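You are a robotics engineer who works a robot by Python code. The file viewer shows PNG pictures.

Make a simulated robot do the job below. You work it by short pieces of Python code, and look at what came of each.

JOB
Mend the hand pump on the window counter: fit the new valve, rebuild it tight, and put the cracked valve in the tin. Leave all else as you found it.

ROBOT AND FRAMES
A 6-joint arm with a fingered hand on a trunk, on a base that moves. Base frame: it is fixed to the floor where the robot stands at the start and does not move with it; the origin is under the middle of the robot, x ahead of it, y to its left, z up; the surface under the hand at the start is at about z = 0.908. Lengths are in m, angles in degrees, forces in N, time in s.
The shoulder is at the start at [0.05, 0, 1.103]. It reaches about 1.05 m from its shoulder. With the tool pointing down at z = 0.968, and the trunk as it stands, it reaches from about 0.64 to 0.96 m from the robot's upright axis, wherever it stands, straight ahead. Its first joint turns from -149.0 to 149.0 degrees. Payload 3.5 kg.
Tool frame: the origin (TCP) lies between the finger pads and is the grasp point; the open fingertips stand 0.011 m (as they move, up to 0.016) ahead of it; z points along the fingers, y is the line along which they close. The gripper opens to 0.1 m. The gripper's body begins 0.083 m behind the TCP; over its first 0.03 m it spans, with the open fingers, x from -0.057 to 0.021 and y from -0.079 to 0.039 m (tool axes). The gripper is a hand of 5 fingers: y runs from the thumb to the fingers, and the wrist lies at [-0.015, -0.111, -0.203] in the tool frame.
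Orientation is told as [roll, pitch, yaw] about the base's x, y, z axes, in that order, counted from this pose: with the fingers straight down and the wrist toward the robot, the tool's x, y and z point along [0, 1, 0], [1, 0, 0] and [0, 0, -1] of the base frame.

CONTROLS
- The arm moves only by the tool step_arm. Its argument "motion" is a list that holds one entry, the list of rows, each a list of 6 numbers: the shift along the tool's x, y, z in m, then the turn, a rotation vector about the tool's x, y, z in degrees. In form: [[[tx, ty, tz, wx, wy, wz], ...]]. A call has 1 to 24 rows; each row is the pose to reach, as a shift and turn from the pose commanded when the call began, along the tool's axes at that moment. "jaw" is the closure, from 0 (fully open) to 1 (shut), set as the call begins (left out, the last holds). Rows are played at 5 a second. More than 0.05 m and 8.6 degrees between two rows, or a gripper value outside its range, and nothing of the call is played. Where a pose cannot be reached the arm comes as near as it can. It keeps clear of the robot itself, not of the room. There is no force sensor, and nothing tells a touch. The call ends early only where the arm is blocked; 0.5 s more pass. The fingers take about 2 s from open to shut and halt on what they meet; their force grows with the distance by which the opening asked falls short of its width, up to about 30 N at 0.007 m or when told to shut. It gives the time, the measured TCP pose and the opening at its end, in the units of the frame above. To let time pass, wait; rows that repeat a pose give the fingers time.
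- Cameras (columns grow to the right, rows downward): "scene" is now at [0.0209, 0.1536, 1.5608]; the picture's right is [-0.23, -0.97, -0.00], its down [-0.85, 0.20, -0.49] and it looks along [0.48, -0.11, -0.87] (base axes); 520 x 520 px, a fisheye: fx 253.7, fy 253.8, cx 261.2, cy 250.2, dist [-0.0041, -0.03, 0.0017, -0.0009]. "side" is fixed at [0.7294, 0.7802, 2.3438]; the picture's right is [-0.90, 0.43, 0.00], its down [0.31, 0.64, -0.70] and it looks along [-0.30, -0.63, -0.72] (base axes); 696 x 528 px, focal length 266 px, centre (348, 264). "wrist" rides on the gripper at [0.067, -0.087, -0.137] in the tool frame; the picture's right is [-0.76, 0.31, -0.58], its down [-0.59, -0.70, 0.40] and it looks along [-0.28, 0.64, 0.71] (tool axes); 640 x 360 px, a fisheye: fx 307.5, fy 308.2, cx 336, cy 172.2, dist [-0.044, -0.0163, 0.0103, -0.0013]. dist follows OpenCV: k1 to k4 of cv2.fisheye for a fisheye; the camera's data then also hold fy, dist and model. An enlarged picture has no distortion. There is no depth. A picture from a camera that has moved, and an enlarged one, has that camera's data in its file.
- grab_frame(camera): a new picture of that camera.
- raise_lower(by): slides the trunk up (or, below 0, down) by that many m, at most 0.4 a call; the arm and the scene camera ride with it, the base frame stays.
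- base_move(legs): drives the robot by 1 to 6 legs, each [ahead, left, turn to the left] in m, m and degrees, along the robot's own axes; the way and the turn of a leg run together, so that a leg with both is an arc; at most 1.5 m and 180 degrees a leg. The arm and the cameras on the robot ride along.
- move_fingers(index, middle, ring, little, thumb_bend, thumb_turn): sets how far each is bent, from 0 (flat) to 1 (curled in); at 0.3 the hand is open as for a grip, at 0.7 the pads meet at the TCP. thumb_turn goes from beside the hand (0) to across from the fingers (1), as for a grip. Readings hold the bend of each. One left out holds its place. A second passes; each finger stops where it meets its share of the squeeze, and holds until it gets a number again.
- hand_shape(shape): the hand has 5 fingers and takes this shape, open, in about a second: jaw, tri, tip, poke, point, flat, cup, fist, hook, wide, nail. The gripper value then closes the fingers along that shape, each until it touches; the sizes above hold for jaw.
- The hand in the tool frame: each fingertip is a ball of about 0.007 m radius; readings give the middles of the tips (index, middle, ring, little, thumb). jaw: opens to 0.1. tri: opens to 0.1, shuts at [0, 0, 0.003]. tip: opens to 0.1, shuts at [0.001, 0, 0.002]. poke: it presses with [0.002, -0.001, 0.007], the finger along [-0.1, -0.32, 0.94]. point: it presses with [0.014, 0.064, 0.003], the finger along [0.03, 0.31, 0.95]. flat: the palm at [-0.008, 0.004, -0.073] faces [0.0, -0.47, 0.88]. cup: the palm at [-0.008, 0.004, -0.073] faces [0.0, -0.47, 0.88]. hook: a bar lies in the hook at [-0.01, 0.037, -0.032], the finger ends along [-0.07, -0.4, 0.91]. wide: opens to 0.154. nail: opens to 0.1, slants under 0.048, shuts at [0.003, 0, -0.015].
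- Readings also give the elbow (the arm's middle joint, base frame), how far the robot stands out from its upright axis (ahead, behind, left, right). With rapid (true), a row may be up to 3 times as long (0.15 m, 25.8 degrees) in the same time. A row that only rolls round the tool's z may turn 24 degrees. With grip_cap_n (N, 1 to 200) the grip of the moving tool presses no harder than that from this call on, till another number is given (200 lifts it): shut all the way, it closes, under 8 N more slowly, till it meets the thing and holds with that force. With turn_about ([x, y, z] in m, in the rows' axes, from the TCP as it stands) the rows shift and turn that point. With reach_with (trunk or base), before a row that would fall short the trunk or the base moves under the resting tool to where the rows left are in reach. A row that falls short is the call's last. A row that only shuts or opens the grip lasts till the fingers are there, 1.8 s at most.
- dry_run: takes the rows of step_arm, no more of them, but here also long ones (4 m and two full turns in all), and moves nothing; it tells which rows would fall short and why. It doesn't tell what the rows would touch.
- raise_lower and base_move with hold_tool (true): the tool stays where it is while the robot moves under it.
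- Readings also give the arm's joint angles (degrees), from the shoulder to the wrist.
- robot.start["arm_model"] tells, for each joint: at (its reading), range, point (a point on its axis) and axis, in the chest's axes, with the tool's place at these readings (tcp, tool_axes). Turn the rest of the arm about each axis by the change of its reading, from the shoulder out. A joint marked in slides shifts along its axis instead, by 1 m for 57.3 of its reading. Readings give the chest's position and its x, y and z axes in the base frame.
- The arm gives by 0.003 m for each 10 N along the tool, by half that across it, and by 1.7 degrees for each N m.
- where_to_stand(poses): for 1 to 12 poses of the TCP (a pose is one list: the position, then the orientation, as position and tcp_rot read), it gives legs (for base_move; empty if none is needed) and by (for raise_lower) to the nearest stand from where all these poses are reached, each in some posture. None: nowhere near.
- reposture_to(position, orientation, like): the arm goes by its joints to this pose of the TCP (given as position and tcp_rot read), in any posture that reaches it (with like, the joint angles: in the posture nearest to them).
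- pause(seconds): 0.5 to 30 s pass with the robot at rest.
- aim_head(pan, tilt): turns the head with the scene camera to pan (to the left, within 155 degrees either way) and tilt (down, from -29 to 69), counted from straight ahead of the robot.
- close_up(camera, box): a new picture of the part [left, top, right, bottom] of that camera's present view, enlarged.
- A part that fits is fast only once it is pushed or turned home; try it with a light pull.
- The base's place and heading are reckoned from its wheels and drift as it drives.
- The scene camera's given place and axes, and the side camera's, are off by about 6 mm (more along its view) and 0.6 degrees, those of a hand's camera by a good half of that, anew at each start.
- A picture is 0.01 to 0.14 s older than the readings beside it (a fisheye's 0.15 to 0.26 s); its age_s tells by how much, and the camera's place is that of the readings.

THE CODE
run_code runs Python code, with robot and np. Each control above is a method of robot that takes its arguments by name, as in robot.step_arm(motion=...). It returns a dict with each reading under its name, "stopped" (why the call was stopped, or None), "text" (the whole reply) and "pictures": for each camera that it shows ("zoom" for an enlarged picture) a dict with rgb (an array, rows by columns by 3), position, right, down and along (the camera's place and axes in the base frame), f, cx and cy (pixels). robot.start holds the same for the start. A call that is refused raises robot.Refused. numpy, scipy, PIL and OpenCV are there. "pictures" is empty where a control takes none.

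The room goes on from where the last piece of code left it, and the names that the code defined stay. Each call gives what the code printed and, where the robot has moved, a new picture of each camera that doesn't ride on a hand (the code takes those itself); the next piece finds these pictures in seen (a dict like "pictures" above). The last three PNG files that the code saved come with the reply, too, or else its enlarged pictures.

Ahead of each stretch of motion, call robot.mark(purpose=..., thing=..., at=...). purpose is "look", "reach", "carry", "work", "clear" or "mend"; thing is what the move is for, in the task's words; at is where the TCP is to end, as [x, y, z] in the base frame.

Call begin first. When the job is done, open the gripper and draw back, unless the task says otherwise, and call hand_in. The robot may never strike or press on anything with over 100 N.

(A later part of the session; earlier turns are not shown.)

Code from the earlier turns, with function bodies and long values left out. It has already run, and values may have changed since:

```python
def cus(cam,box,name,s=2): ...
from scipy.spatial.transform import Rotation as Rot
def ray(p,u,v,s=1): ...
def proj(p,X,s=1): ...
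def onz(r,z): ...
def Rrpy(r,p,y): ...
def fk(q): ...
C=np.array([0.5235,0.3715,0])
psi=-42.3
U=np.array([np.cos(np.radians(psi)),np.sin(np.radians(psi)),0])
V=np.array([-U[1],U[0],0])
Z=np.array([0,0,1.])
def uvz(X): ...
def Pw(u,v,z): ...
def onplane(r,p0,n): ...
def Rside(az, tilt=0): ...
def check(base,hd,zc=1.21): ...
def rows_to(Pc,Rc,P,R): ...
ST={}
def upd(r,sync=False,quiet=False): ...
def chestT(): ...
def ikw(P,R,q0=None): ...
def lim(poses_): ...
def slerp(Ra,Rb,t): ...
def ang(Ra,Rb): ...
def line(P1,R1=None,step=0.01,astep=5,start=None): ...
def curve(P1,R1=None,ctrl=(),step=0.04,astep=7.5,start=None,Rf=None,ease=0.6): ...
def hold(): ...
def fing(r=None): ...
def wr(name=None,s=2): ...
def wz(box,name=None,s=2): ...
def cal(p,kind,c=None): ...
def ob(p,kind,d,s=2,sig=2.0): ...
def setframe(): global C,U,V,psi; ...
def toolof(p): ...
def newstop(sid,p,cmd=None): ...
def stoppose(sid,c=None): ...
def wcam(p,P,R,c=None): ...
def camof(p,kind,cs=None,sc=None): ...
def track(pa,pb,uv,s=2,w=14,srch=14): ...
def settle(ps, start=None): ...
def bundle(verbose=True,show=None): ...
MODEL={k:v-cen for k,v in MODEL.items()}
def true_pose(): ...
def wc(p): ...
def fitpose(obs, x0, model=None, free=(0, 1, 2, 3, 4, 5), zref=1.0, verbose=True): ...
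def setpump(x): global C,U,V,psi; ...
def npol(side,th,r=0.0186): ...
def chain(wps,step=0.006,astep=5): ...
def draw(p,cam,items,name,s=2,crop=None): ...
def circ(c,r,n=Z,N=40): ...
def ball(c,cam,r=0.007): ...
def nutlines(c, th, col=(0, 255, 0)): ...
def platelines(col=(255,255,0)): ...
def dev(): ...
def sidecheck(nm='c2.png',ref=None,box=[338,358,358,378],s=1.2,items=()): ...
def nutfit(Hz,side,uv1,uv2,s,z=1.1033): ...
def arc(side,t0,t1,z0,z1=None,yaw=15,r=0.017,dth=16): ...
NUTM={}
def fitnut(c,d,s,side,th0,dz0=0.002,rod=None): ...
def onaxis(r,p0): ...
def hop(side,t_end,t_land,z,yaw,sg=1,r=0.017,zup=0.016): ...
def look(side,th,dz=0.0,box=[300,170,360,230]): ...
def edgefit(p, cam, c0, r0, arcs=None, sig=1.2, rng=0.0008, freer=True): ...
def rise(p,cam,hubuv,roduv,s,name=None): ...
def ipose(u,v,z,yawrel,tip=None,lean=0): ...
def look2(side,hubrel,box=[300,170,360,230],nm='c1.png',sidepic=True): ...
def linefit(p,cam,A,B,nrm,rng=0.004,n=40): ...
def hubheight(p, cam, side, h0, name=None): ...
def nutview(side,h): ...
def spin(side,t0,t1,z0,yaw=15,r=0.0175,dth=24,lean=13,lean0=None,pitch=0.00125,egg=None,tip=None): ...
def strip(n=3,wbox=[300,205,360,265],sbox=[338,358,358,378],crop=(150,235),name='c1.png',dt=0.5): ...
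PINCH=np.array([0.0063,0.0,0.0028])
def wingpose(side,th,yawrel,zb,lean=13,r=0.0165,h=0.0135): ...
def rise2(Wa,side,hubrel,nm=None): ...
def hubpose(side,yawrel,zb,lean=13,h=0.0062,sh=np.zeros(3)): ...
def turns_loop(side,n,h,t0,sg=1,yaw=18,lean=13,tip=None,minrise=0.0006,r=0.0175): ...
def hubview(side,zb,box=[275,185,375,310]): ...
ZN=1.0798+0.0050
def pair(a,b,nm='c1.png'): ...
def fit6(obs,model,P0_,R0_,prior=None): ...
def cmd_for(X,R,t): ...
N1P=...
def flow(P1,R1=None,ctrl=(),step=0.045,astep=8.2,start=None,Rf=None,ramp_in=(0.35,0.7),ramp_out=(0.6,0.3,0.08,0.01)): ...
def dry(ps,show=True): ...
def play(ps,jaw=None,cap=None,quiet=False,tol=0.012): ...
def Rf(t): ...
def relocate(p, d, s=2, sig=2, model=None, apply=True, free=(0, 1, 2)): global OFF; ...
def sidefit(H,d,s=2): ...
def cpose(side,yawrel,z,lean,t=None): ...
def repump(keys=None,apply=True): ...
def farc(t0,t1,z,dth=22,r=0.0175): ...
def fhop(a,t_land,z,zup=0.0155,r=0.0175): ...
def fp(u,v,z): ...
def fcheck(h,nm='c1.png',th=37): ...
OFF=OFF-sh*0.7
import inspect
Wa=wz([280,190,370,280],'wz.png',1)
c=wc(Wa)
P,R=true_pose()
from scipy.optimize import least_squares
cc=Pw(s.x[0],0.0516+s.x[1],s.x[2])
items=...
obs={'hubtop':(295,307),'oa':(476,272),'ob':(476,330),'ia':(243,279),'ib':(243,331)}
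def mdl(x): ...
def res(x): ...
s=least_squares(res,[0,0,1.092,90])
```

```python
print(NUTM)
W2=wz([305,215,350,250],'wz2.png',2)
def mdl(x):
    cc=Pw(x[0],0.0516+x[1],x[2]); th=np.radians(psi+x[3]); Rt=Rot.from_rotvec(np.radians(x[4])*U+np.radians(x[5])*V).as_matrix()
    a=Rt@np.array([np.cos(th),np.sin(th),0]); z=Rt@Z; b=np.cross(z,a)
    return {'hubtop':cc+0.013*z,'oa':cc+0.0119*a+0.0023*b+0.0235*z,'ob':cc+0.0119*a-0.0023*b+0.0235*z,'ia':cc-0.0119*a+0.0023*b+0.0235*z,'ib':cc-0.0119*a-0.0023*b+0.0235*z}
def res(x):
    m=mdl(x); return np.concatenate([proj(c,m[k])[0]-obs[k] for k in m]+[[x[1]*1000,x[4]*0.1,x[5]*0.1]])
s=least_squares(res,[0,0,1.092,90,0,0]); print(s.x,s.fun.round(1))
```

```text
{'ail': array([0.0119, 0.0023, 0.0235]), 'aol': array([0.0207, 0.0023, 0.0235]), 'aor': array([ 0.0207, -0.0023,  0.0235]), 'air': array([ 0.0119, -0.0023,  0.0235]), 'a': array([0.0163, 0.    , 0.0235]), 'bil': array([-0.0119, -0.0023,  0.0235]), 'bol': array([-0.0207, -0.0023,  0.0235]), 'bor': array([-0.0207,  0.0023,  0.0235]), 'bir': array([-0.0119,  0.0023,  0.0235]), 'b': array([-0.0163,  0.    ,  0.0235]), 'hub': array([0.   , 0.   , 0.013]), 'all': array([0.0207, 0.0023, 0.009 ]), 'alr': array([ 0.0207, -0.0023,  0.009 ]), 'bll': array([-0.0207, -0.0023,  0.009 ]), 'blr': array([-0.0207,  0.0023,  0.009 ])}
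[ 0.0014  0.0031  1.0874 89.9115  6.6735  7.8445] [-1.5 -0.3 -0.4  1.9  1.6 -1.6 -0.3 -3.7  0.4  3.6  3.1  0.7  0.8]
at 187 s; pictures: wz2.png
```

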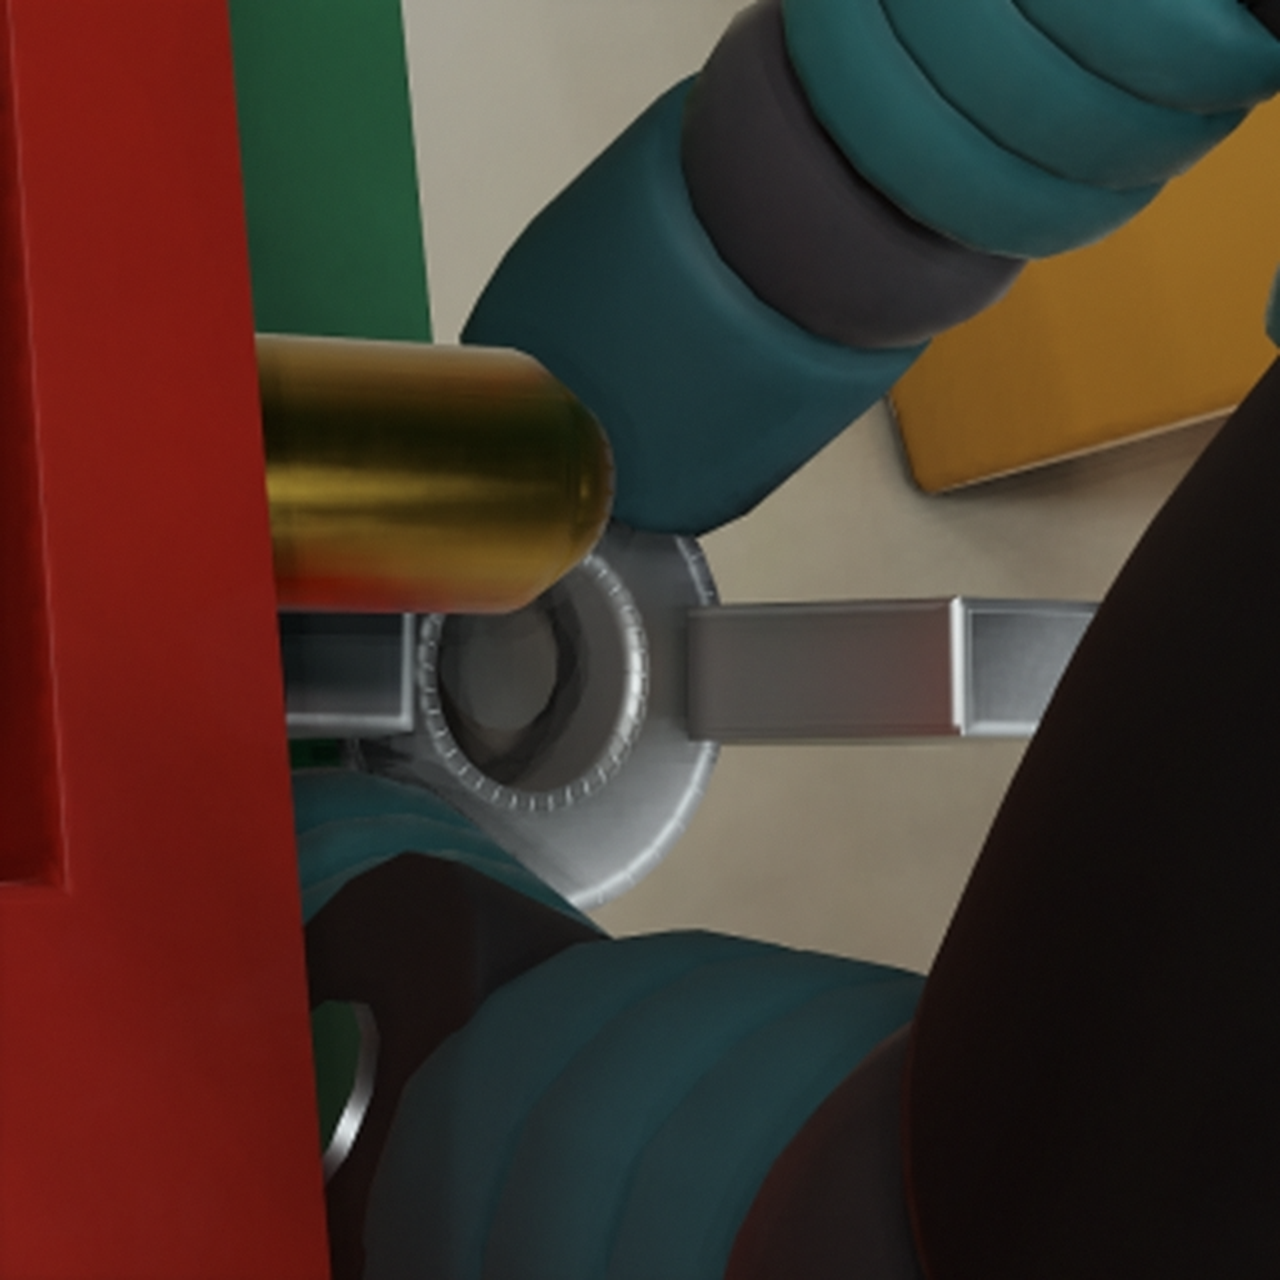

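```python
P,R=Wa['T']; tips=np.array(ST['r']['fingertips'])
x=s.x
cc=Pw(x[0],0.0516+x[1],x[2]); Rt=Rot.from_rotvec(np.radians(x[4])*U+np.radians(x[5])*V).as_matrix()
print('nut bottom in tool',(R.T@(cc-P)*1000).round(1),'hub top',(R.T@(cc+0.013*Rt@Z-P)*1000).round(1),'axis',(R.T@Rt@Z).round(2))
for i in (0,4): print(i,(uvz(P+R@tips[i])*1000).round(1))
print('rod top on plane',(uvz(onz(ray(c,278,299),1.0984))*1000).round(1))
items=[(circ(cc+0.013*Rt@Z,0.009,Rt@Z),(0,255,0)),(circ(cc+0.013*Rt@Z,0.0046,Rt@Z),(0,255,0)),(circ(cc,0.009,Rt@Z),(0,255,255))]
for i in (0,4):
    X=P+R@tips[i]; items.append((circ(X,0.007,X-c['position']),(255,0,255)))
draw(Wa,c,items,'wz.png',1)
Wf=wz([100,30,400,330],None); Wf['T']=true_pose(); cf=wc(Wf)
print({k:v.round(4).tolist() if hasattr(v,'round') else v for k,v in MODEL.items()})
draw(Wf,cf,platelines() if inspect.signature(platelines).parameters.__len__()==0 else [],'wf.png',2)
```

```text
nut bottom in tool [ 4.7  0.6 15.4] hub top [ 3.2 -1.8  2.7] axis [-0.12 -0.18 -0.98]
0 [  -8.8   60.5 1099.9]
4 [  13.9   42.7 1099.8]
rod top on plane [   2.2   53.  1098.4]
{'base_hf': [0.0995, 0.0789, 0.9301], 'base_hn': [0.0997, -0.0773, 0.9302], 'base_pf': [-0.0979, 0.0785, 0.9302], 'base_pn': [-0.0975, -0.0782, 0.9302], 'cardl': [0.2195, 0.1594, 0.905], 'forkn': [-0.0754, -0.0198, 1.1376], 'lev_hf': [0.0992, 0.0117, 1.1364], 'lev_hn': [0.0993, -0.0115, 1.1366], 'lev_pf': [-0.0714, 0.0119, 1.1364], 'lev_pn': [-0.0715, -0.0117, 1.1372], 'mat1': [0.2852, -0.3158, 0.9125], 'mat2': [0.4554, 0.021, 0.9126], 'mat3': [0.686, -0.0954, 0.9125], 'pl_hf': [0.0395, 0.0654, 1.0799], 'pl_hn': [0.0395, -0.0656, 1.0798], 'pl_pf': [-0.0394, 0.0654, 1.0798], 'pl_pn': [-0.039, -0.0656, 1.0797], 'rodf': [-0.0001, 0.0516, 1.0983], 'rodn': [0.0001, -0.0516, 1.0984],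 'slot_hn': [0.0124, -0.0046, 1.137], 'slot_pf': [-0.0125, 0.0046, 1.1368], 'stem': [0.4838, -0.0593, 0.9413], 'wf_h': [0.0164, 0.0516, 1.1033], 'wf_p': [-0.0163, 0.0517, 1.1025], 'wn_h': [0.0162, -0.0518, 1.1033], 'wn_p': [-0.0166, -0.0518, 1.1032]}
at 187 s; pictures: wz.png, wf.png
```

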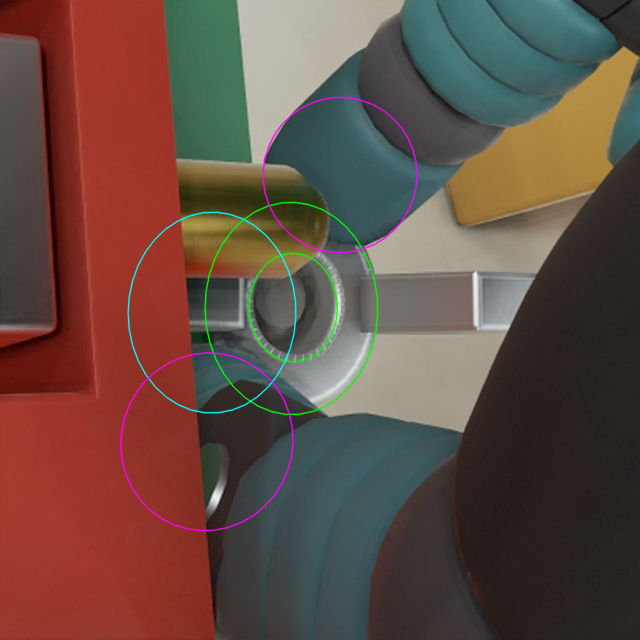

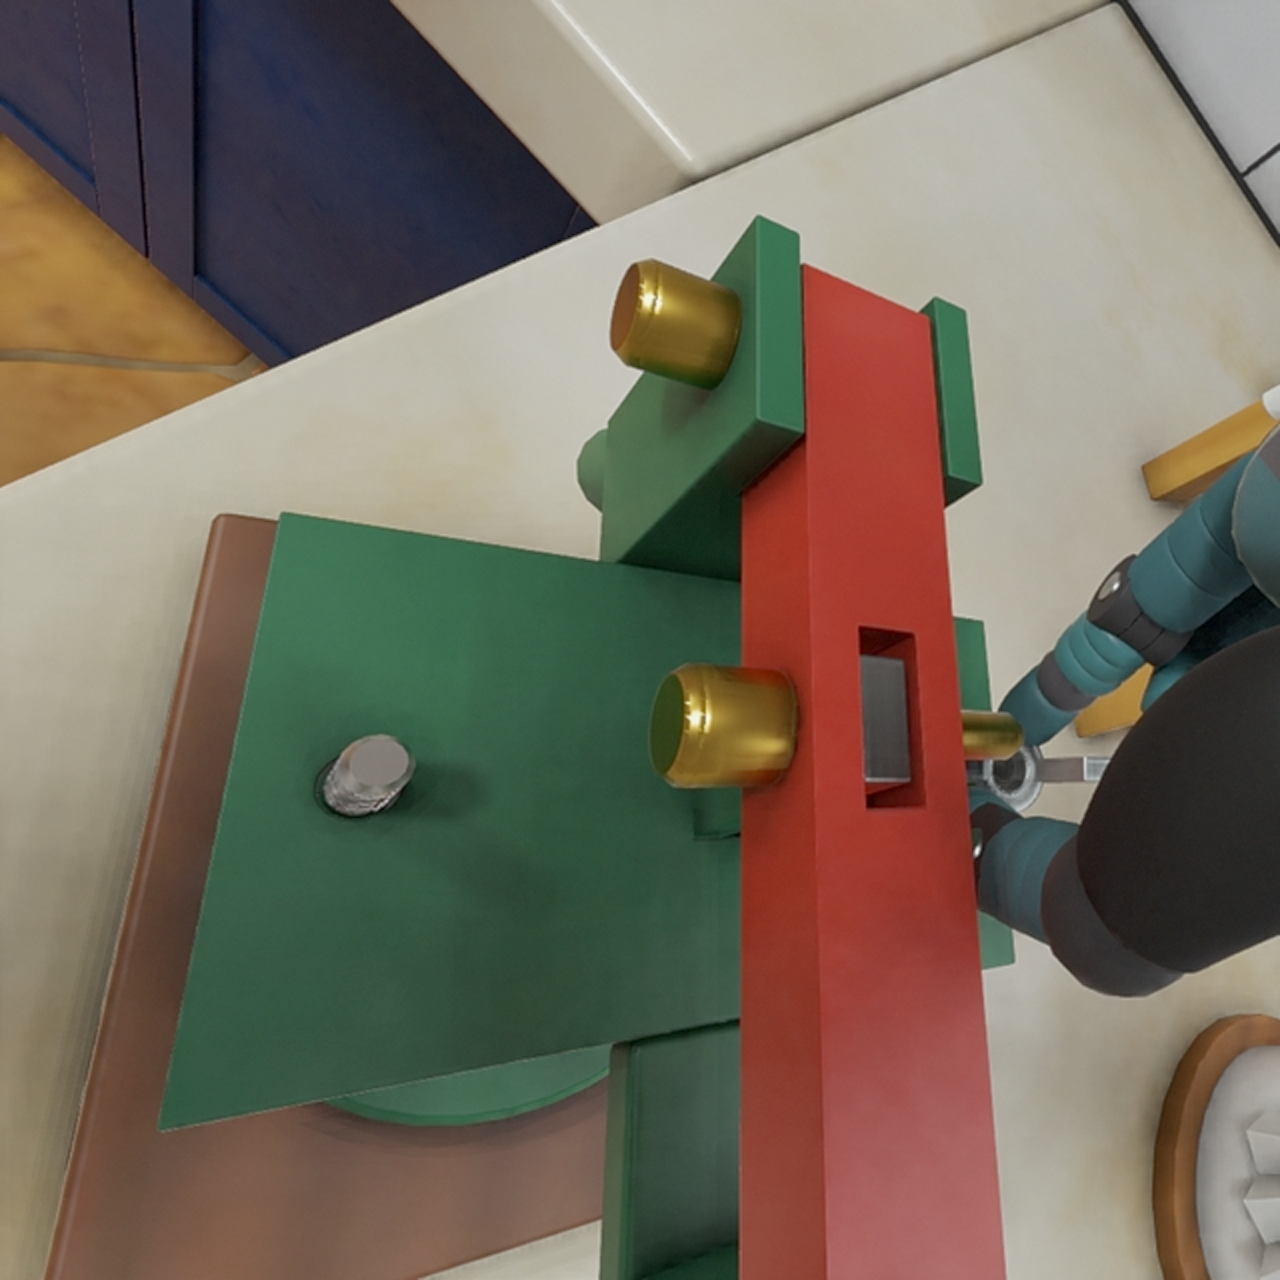

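```python
tgt=cpose(1,164,ZN+0.0058,-12)
print(lim([tgt]))
robot.mark(purpose='mend',thing='far wing nut',at=tgt[0].round(4).tolist())
r=upd(robot.move_fingers(index=0.58,thumb_bend=0.58,thumb_turn=0.955)); fing()
Wa=wz([280,190,370,280],'wz.png',1); Wa['T']=true_pose(); c=wc(Wa)
```

```text
([], array([-11.5,  97.1,   0. ,  12.7,  37.1, -85.7, -92.3]), array([-11.5,  97.1,   0. ,  12.7,  37.1, -85.7, -92.3]))
t 188.4 stop None pos [0.5605 0.3829 1.1028] rpy [-7.7, 0.1, 117.8] gap 0.0344 err mm [ 1.   1.9 -1.5] deg [-0.23  0.22  0.35] q [-12.3  98.1   0.   11.9  32.8 -79.4 -74.1] chest z 1.2089
gap 0.0344 bend [0.57, 0.91, 0.94, 0.96, 0.56, 0.97] tips [[5.5, 23.3, 3.9], [-9.3, -13.0, -31.8], [-24.3, -17.8, -41.4], [-32.8, -15.0, -49.0], [6.5, -26.2, 2.8]]
at 188 s; pictures: scene, side, wz.png
```

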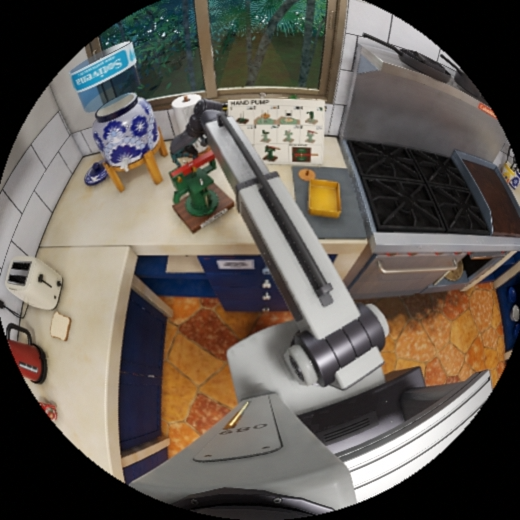

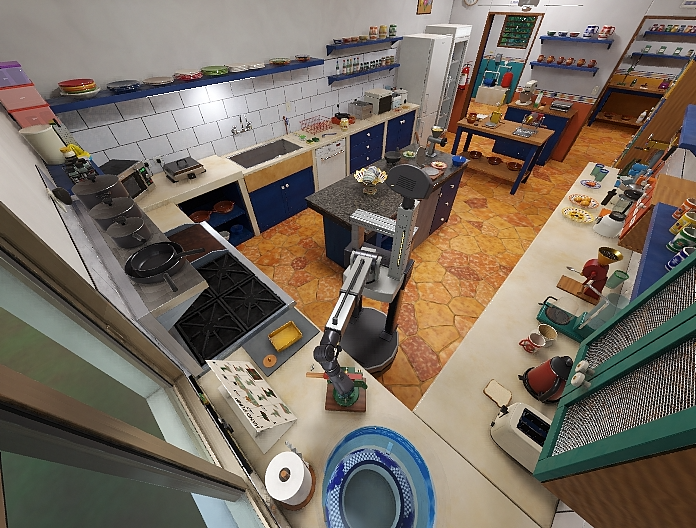

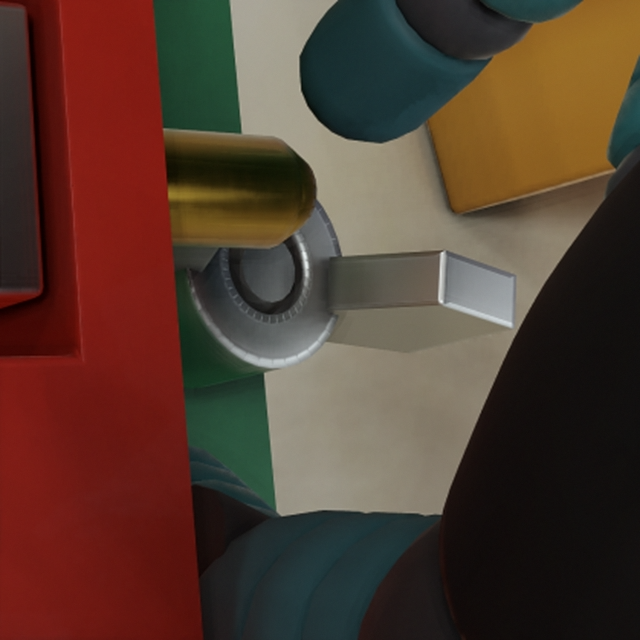

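```python
sft=rise2(Wa,1,ZN+0.013-1.0984,'c0.png')
OFF=OFF-np.array([sft[0],sft[1],0])*0.0
ps=settle(chain([cpose(1,164,ZN+0.0058,-12)],0.004,6))
play(ps)
hubview(1,ZN); fing()
```

```text
rod seen off by [-1.8  0.6  0. ] hub rel rod, off-axis (np.float64(-0.5), 0.31) radii 2.92 9.41
t 189.7 stop None pos [0.5584 0.3839 1.0953] rpy [-11.8, 0.0, 135.6] gap 0.0334 err mm [ 0.2  1.6 -0.4] deg [-0.14  0.14  0.15] q [-11.6  97.1   0.   12.9  36.9 -85.9 -92.2] chest z 1.2089
rod seen off by [ 0.4 -0.2  0. ] hub rel rod, off-axis (np.float64(-0.07), 0.28) radii 2.94 8.88
hub middle rel. pinch point (tool axes, mm) [-0.1 -0.4 -0.7]
gap 0.0334 bend [0.57, 0.91, 0.94, 0.96, 0.56, 0.97] tips [[5.8, 22.6, 4.5], [-9.3, -13.0, -31.8], [-24.3, -17.8, -41.4], [-32.8, -15.0, -49.0], [5.3, -24.6, 2.4]]
at 190 s; pictures: scene, side, c0.png, c1.png
```

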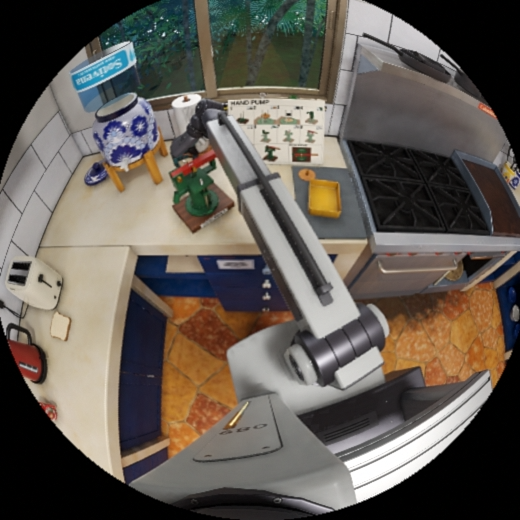

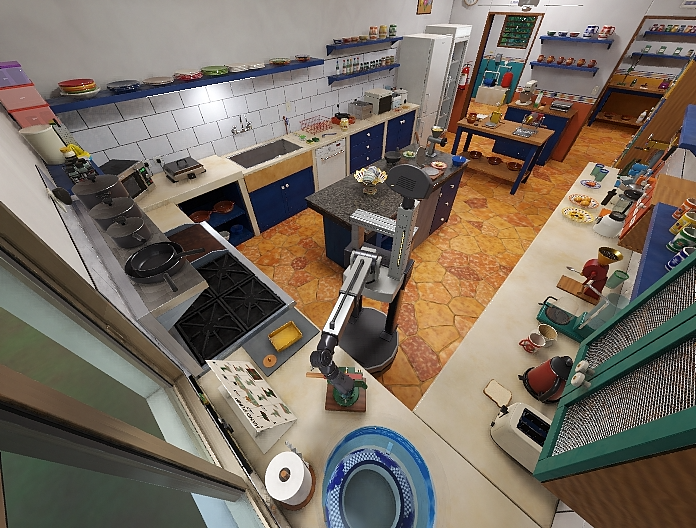

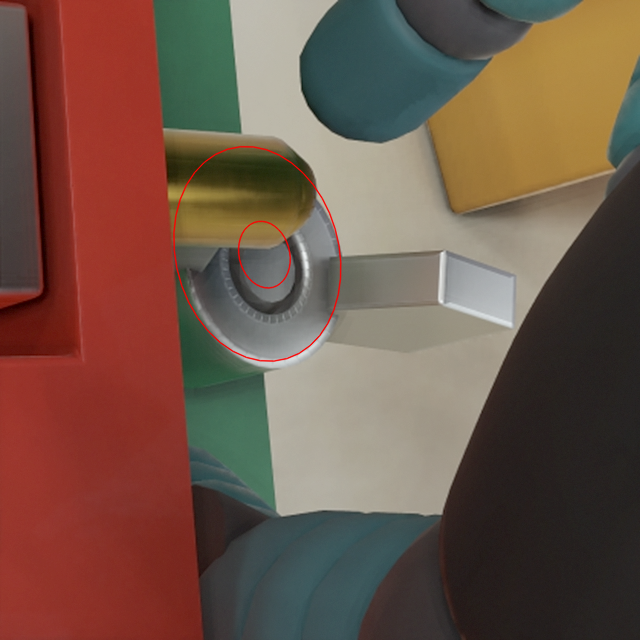

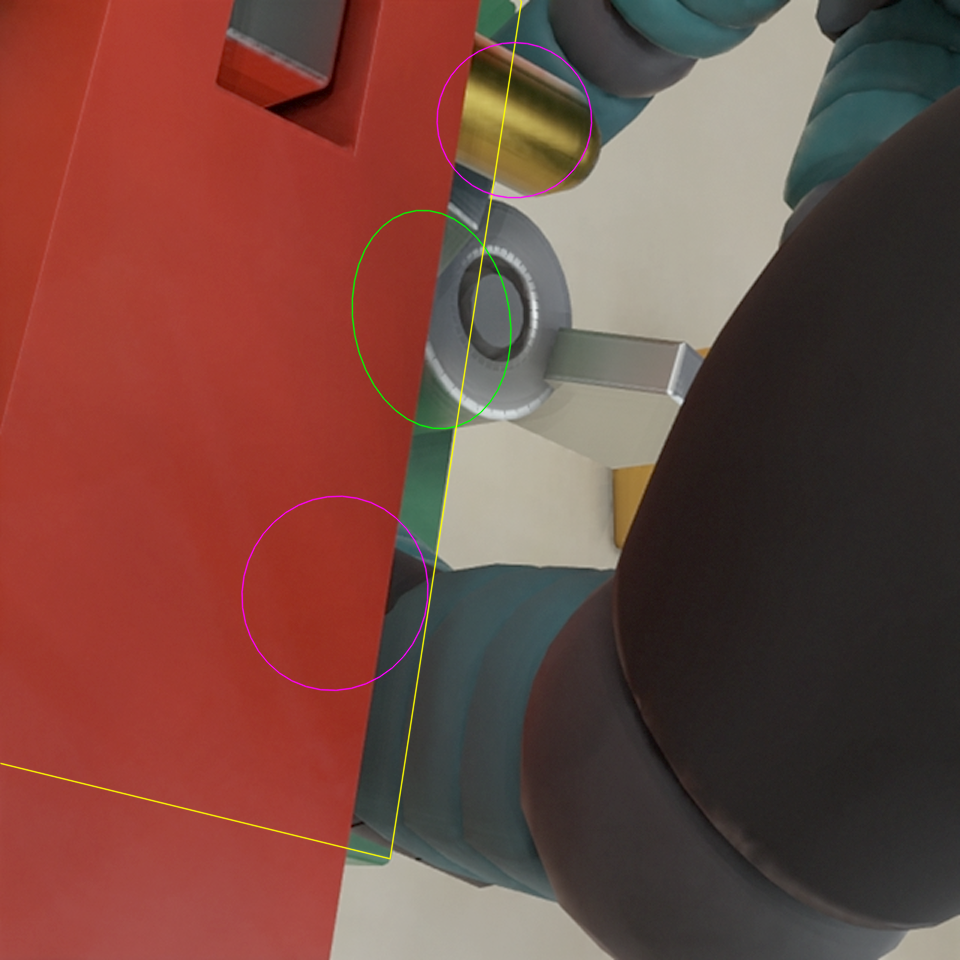

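```python
robot.mark(purpose='mend',thing='far wing nut',at=ST['P'].round(4).tolist())
P0m=ST['Pm'].copy()
r=upd(robot.move_fingers(index=0.655,thumb_bend=0.675,thumb_turn=0.955)); fing()
print('hand shift in tool axes mm',(ST['R'].T@(ST['Pm']-P0m)*1000).round(1))
hubview(1,ZN)
```

```text
t 190.9 stop None pos [0.5577 0.3854 1.095 ] rpy [-11.7, 0.1, 135.6] gap 0.0122 err mm [-0.5  3.1 -0.7] deg [-0.28  0.14  0.15] q [-11.7  97.1   0.   12.9  36.9 -85.9 -92.1] chest z 1.2089
gap 0.0122 bend [0.65, 0.91, 0.94, 0.96, 0.66, 0.99] tips [[4.7, 13.4, 3.2], [-9.3, -13.0, -31.8], [-24.3, -17.8, -41.4], [-32.8, -15.0, -49.0], [4.5, -13.8, 3.3]]
hand shift in tool axes mm [-0.5  1.6  0.4]
rod seen off by [ 1.2 -0.6  0. ] hub rel rod, off-axis (np.float64(-0.56), 0.53) radii 2.94 9.13
hub middle rel. pinch point (tool axes, mm) [ 0.1 -1.3 -0.7]
at 191 s; pictures: scene, side, c1.png
```

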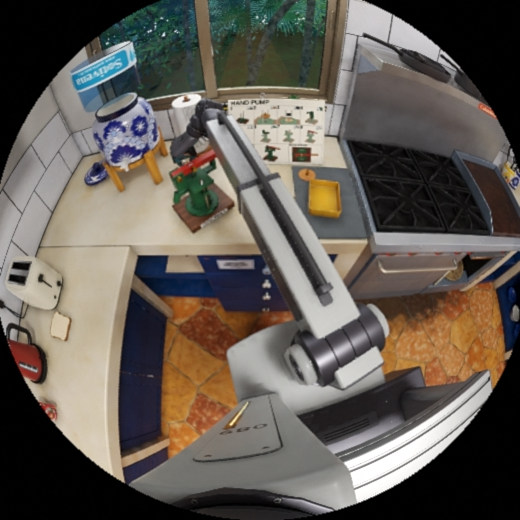

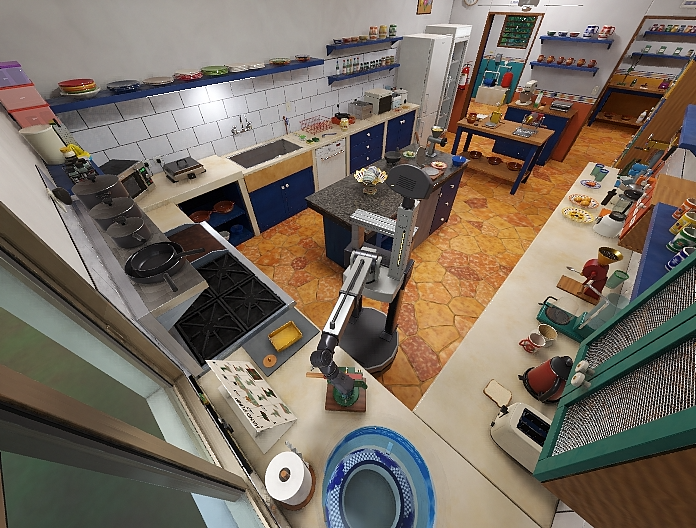

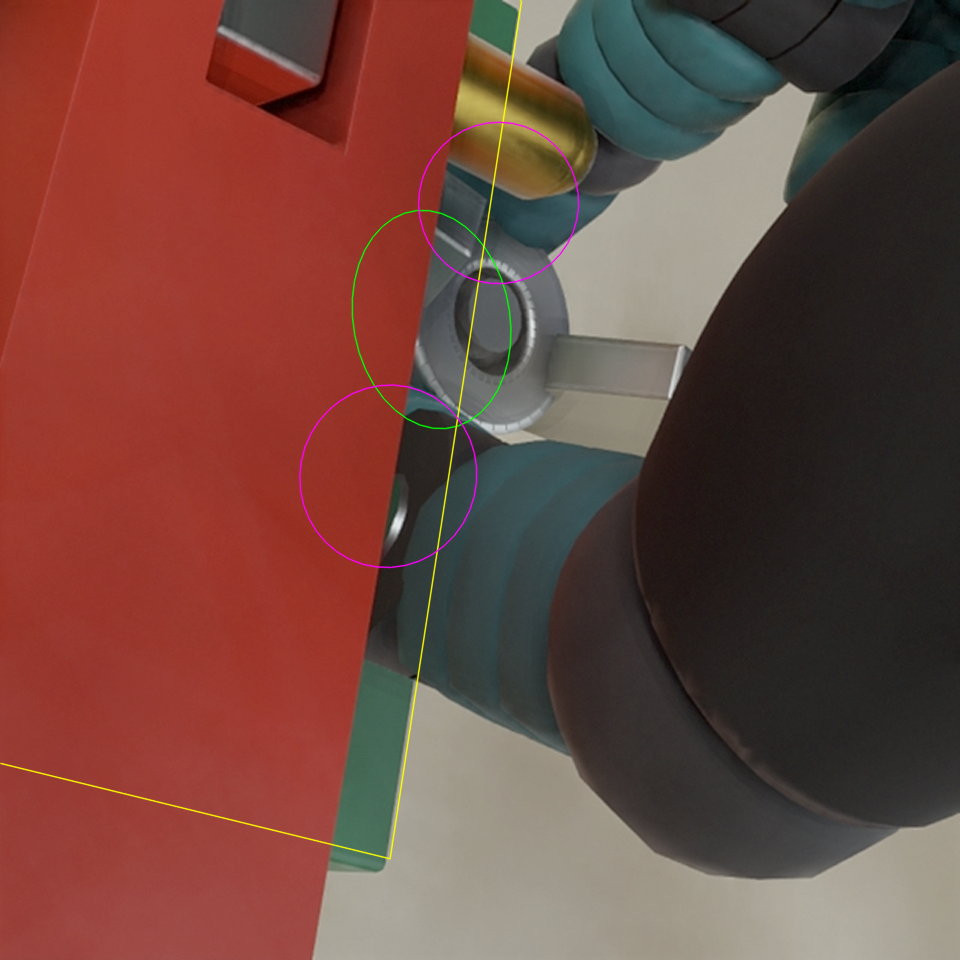

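```python
E0=np.array([0.2,1.6,-0.4])/1000   # unloaded reading minus command in this posture
Pg,Rg=ST['P'].copy(),ST['R'].copy()
yh=Rg[:,1].copy(); yh[2]=0; yh/=np.linalg.norm(yh)
robot.mark(purpose='carry',thing='far wing nut',at=(Pg+0.006*Z).round(4).tolist())
ps=settle([(Pg+0.0022*yh+0.0003*Z,Rg),(Pg+0.0024*yh+0.003*Z,Rg),(Pg+0.0024*yh+0.006*Z,Rg)])
play(ps); fing()
print('load shift tool axes',(Rg.T@(ST['Pm']-ST['P']-E0)*1000).round(1))
Wa=wz([275,185,375,310],'wz.png',1.5); Wa['T']=true_pose()
```

```text
t 192.0 stop None pos [0.5563 0.386  1.1001] rpy [-11.7, 0.1, 135.5] gap 0.0121 err mm [-0.2  2.1 -1.6] deg [-0.28  0.14  0.05] q [-11.8  97.6   0.   12.9  36.8 -86.2 -91.6] chest z 1.2089
gap 0.0121 bend [0.66, 0.91, 0.94, 0.96, 0.65, 0.99] tips [[4.7, 12.0, 2.8], [-9.3, -13.0, -31.8], [-24.3, -17.8, -41.4], [-32.8, -15.0, -49.0], [4.5, -15.7, 2.7]]
load shift tool axes [0.2 0.6 1.2]
at 192 s; pictures: scene, side, wz.png
```

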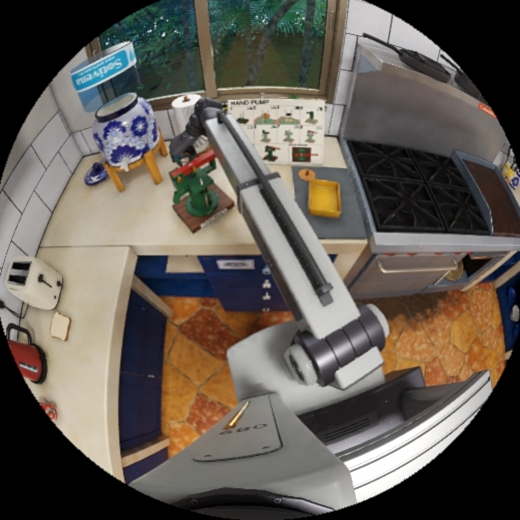

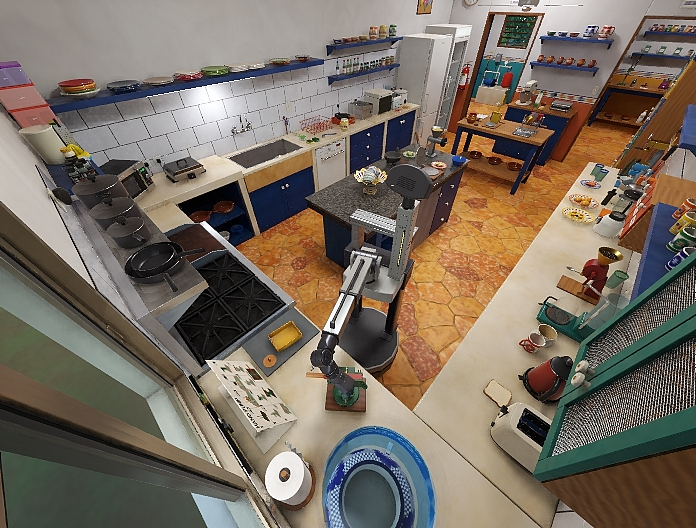

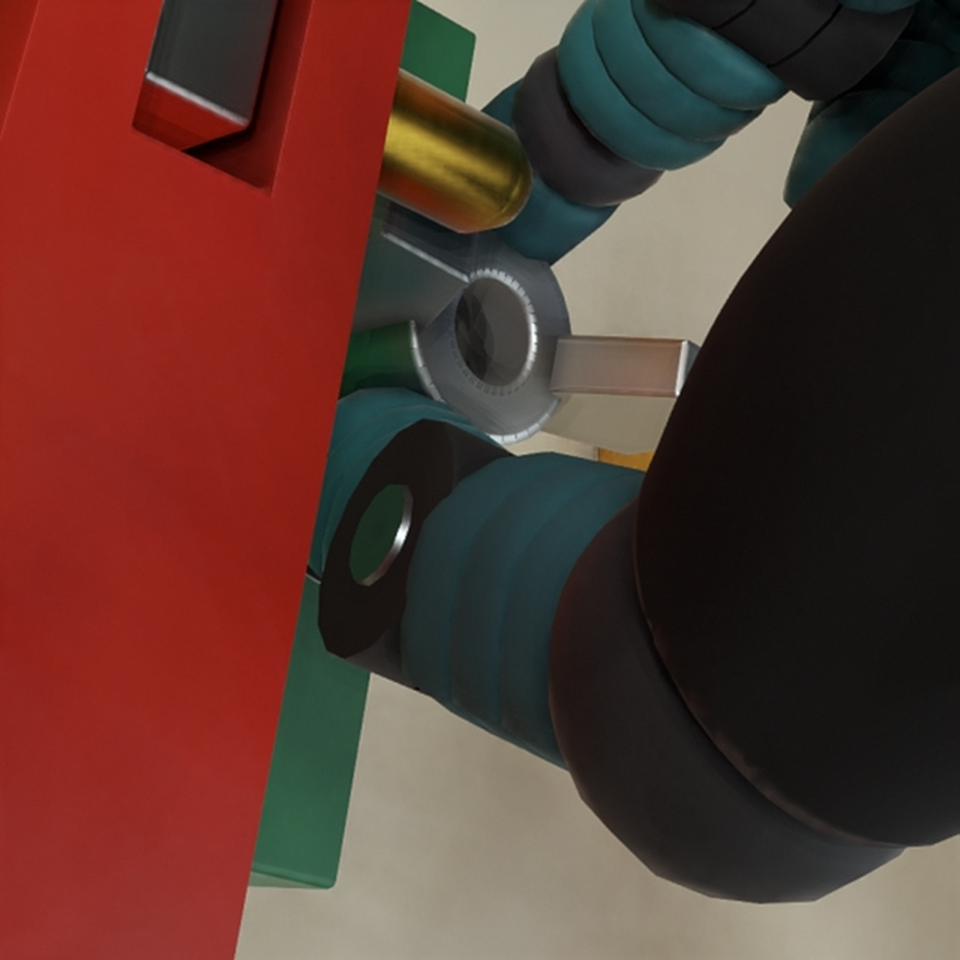

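```python
Pb=Pg+0.003*yh
ps=[(Pb+0.009*Z,Rg),(Pb+0.012*Z,Rg),(Pb+0.015*Z,Rg),(Pb+0.0175*Z,Rg),(Pb+0.019*Z+0.002*V,Rg),(Pb+0.021*Z+0.008*V,Rg)]
robot.mark(purpose='carry',thing='far wing nut',at=ps[-1][0].round(4).tolist())
play(settle(ps)); fing()
print('load shift tool axes',(Rg.T@(ST['Pm']-ST['P']-E0)*1000).round(1))
Wa=wz([275,185,375,310],'wz.png',1.5); Wa['T']=true_pose()
```

```text
t 193.7 stop None pos [0.5607 0.393  1.116 ] rpy [-11.7, 0.2, 135.5] gap 0.0121 err mm [ 0.8  1.6 -0.7] deg [-0.35  0.07  0.05] q [-12.   98.8   0.   13.5  36.7 -87.  -90.8] chest z 1.2089
gap 0.0121 bend [0.66, 0.91, 0.94, 0.96, 0.65, 0.99] tips [[4.7, 12.0, 2.8], [-9.3, -13.0, -31.8], [-24.3, -17.8, -41.4], [-32.8, -15.0, -49.0], [4.5, -15.7, 2.7]]
load shift tool axes [-0.4 -0.4  0.4]
at 194 s; pictures: scene, side, wz.png
```

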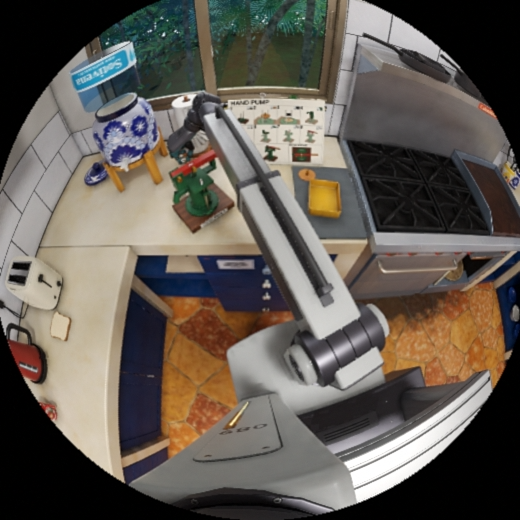

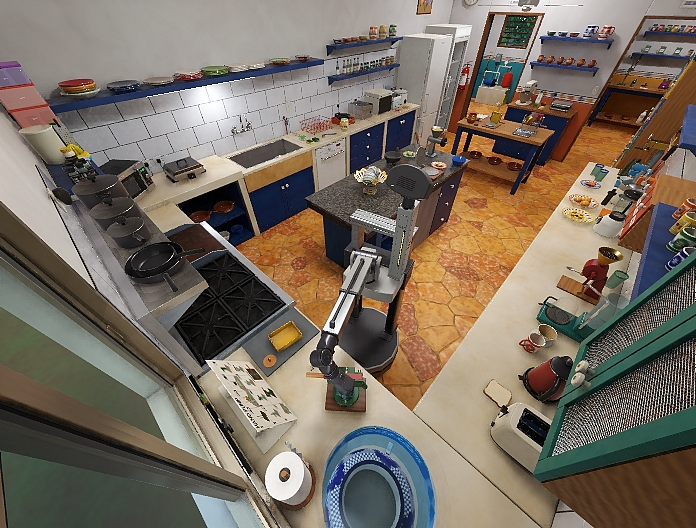

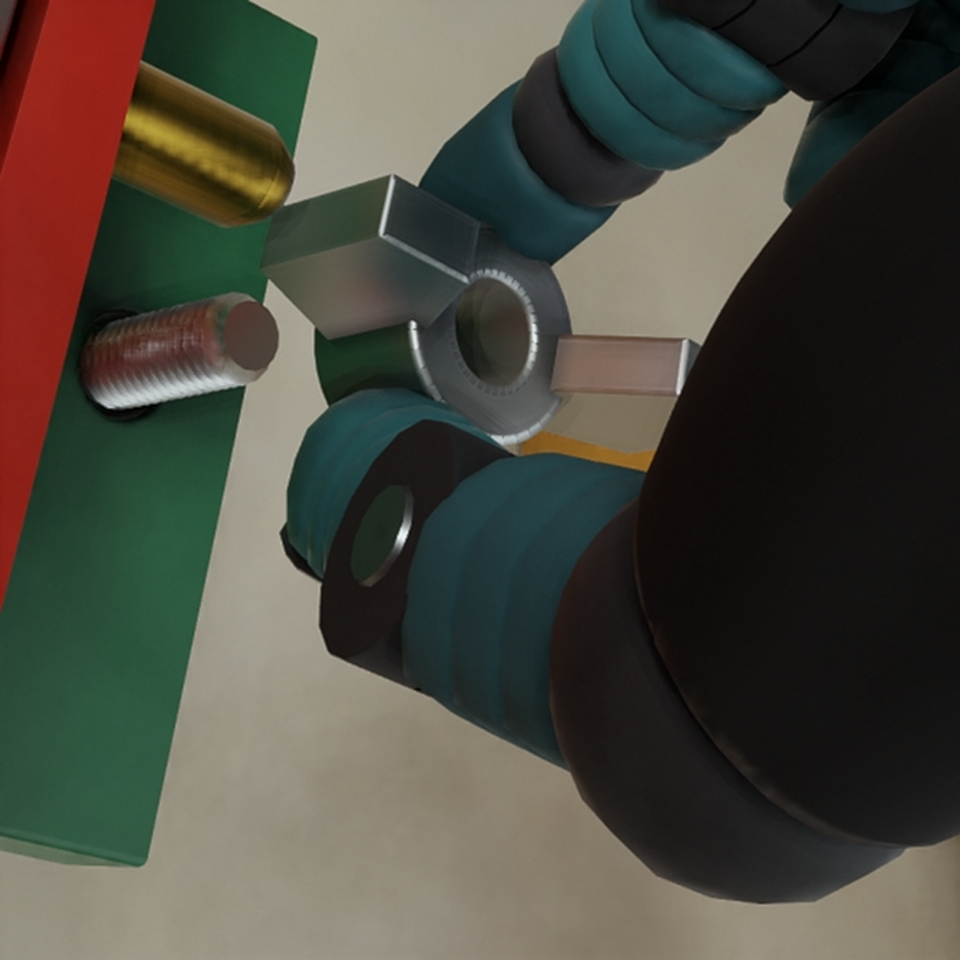

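```python
c=wc(Wa); P,R=Wa['T']
def nutfit(c,obs,x0,s=1.5):
    # x: world position of hub bottom, rotation vector relative to upright with wing azimuth
    def mdl(x):
        Rn=Rot.from_rotvec([x[4],x[5],0],degrees=True).as_matrix()@Rot.from_euler('z',x[3],degrees=True).as_matrix()
        return {k:x[:3]+Rn@NUTM[k] for k in obs},Rn
    def res(x):
        m,_=mdl(x); return np.concatenate([proj(c,m[k],s)[0]-obs[k] for k in obs]+[[x[4]*0.2,x[5]*0.2]])
    o=least_squares(res,x0,x_scale=[.001,.001,.001,1,1,1]); print(o.x.round(4),o.fun.round(1)); return o.x,mdl(o.x)[1]
obs={'hub':(497,332),'ail':(686,340),'air':(680,395),'bil':(467,282),'bir':(478,225),'bol':(382,234),'bor':(393,175)}
x,Rn=nutfit(c,obs,np.r_[P+R@PINCH-0.006*Z,psi+75,0,0])
NIT=(R.T@(x[:3]-P),R.T@Rn); print('nut bottom in tool mm',(NIT[0]*1000).round(1),'axis',NIT[1][:,2].round(3),'wing',NIT[1][:,0].round(3))
print('N1P',N1P, 'uvz',uvz(N1P))
```

```text
[ 0.5586  0.396   1.1022 57.5906  2.8082 -1.3759] [-2.   0.1  1.7  1.2 -0.4 -1.3  0.3 -2.1  1.2  0.1 -1.6 -0.8  0.9  2.7  0.6 -0.3]
nut bottom in tool mm [ 3.9  0.8 12.9] axis [-0.156 -0.021 -0.987] wing [-0.967  0.209  0.149]
N1P [0.6389 0.1323 0.9016] uvz [ 0.1942 -0.1283  0.9016]
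at 194 s; pictures: none, as the robot has not moved
```

```python
def boxd(X,lo,hi):
    d=np.maximum(np.maximum(np.array(lo)-X,X-np.array(hi)),0); return np.linalg.norm(d,axis=-1)
def touvz(X): X=np.atleast_2d(X)-C; return np.stack([X@U,X@V,X[:,2]],1)
OBS={'lever':([-0.075,-0.0117,1.114],[0.182,0.0117,1.137]),'fork':([-0.076,-0.036,1.07],[-0.045,0.03,1.138]),'pin':([-0.0065,-0.0265,1.119],[0.0065,0.032,1.133]),
     'plate':([-0.04,-0.066,1.068],[0.04,0.066,1.08]),'rodn':([-0.004,-0.056,0.93],[0.004,-0.0476,1.0985]),'rodf':([-0.004,0.0476,0.93],[0.004,0.056,1.0985]),
     'barrel':([-0.035,-0.035,0.94],[0.035,0.035,1.07]),'board':([-0.1,-0.079,0.9],[0.1,0.079,0.93]),'spout':([-0.1,-0.012,1.01],[-0.03,0.012,1.06])}
def handsph(P,R,fingers=True):
    S=[([-0.015,-0.111,-0.203],0.05),([0.067,-0.087,-0.137],0.03),([0.04,-0.095,-0.16],0.025),([-0.015,-0.075,-0.16],0.04),([-0.017,-0.04,-0.12],0.042),([-0.005,0.0,-0.09],0.03),([-0.035,0.0,-0.09],0.028),([0.0,-0.045,-0.07],0.022)]
    if fingers: S+=[([0.006,0.03,-0.055],0.012),([0.006,0.025,-0.025],0.01),([-0.012,0.025,-0.05],0.015),([-0.03,0.02,-0.05],0.015),([-0.045,0.015,-0.055],0.013),([0.004,-0.035,-0.025],0.012)]
    X=np.array([P+R@np.array(s[0]) for s in S]); r=np.array([s[1] for s in S])
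    c,A=chestT(); sh=c+A@np.array([0.05,0,0]); Wp=X[0]; a=(sh-Wp)/np.linalg.norm(sh-Wp)
    X=np.r_[X,[Wp+a*t for t in (0.05,0.1,0.15,0.2,0.25,0.3,0.35)]]; r=np.r_[r,[0.045,0.045,0.055,0.055,0.055,0.055,0.055]]
    return X,r
def clear(ps,keys=None,extra=(),show=True,fingers=True):
    out={}
    for j,(P,R) in enumerate(ps):
        X,r=handsph(P+OFF,R,fingers)
        for t,rr in extra: X=np.r_[X,[P+OFF+R@np.array(t)]]; r=np.r_[r,rr]
        Q=touvz(X)
        D={k:boxd(Q,*OBS[k])-r for k in (keys or OBS)}
        D['counter']=np.where((X[:,:2]-[0.26,0.54])@np.array([0.927,0.375])>-0.03,X[:,2]-0.905-r,1)
        D['disp']=np.hypot(X[:,0]-0.62,X[:,1]-0.74)-0.17-r
        D['card']=np.where(X[:,2]<1.22,-(X[:,:2]-[0.80,0.34])@np.array([0.932,0.364])+0.25*(X[:,2]-0.905)-r,1)
        for k,d in D.items():
            if k not in out or d.min()<out[k][0]: out[k]=(d.min(),j,int(d.argmin()))
    if show: print({k:(round(v[0]*1000),v[1],v[2]) for k,v in out.items() if v[0]<0.06})
    return out
N2P=np.array([0.715,0.150,0.9035])
def nutpose(X,yaw,h=0.0,nit=None):
    # hand pose that stands the held nut upright with its bottom centre at X
    t,Rn=nit or NIT; R=Rrpy(0,0,yaw); ax=R@Rn[:,2]; w=np.cross(ax,Z); R=Rot.from_rotvec(w/np.linalg.norm(w)*np.arccos(ax@Z)).as_matrix()@R
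    return cmd_for(X+h*Z,R,t)
NIT=(np.array([0.0049,-0.001,0.0106]),NIT[1])
for yaw in (30,50,70):
    Pq,Rq=nutpose(N2P,yaw,0.012)
    ps=flow(Pq,Rq,ctrl=[ST['P']+0.02*V+0.12*Z,np.r_[ST['P'][:2]+[0.06,0],1.25],np.r_[Pq[:2]+[0.02,-0.02],1.28],Pq+0.12*Z])
    print(yaw,len(ps),lim(ps)); clear(ps[2:],extra=[(NIT[0]-[0,0,0.012],0.022)])
```

```text
30 18 ([], array([-12.2,  82.5,   0. ,   5.5, -12.9, -86. , -87.8]), array([  3.7, 108.7,   0. ,  13.3,  36.3, -47.5,   6.7]))
{'lever': (23, 6, 21), 'pin': (44, 0, 21), 'counter': (0, 15, 21)}
50 18 ([], array([-12.1,  82.5,   0. ,   5.8,   6.4, -86.4, -88.4]), array([  6.5, 108.4,   0. ,  13.5,  36.4, -46.1, -25.6]))
{'lever': (22, 6, 21), 'pin': (48, 0, 21), 'counter': (0, 15, 21)}
70 17 ([], array([-12.1,  82.6,   0. ,   6.7,  22.9, -86.7, -88.7]), array([  8.8, 108.1,   0. ,  13.8,  36.5, -52.3, -55.2]))
{'lever': (23, 5, 21), 'pin': (55, 0, 21), 'counter': (0, 14, 21)}
at 194 s; pictures: none, as the robot has not moved
```

```python
Pq,Rq=nutpose(N2P,52,0.012)
ps=flow(Pq,Rq,ctrl=[ST['P']+0.02*V+0.12*Z,np.r_[ST['P'][:2]+[0.06,0],1.25],np.r_[Pq[:2]+[0.02,-0.02],1.28],Pq+0.12*Z],step=0.042)
robot.mark(purpose='carry',thing='far wing nut',at=(Pq-0.012*Z).round(4).tolist())
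play(ps); fing()
Wb=wz([275,185,375,310],'wz.png',1.5); Wb['T']=true_pose()
Wf=wr('wrist.png') if 'name' in inspect.signature(wr).parameters else None
Hs=cus('side',[270,340,330,385],'sidez.png',1.5)
```

```text
t 198.5 stop None pos [0.7201 0.1458 0.9275] rpy [-9.1, 1.4, 52.0] gap 0.0119 err mm [ 1.9  1.7 -0.2] deg [-0.21  0.04  0.1 ] q [  4.6  82.4   0.    6.1   8.1 -46.5 -28.8] chest z 1.2089
gap 0.0119 bend [0.66, 0.91, 0.94, 0.96, 0.65, 0.99] tips [[4.7, 12.0, 2.8], [-9.3, -13.0, -31.8], [-24.3, -17.8, -41.4], [-32.8, -15.0, -49.0], [4.5, -15.7, 2.7]]
at 198 s; pictures: scene, side, wz.png, wrist.png, sidez.png
```

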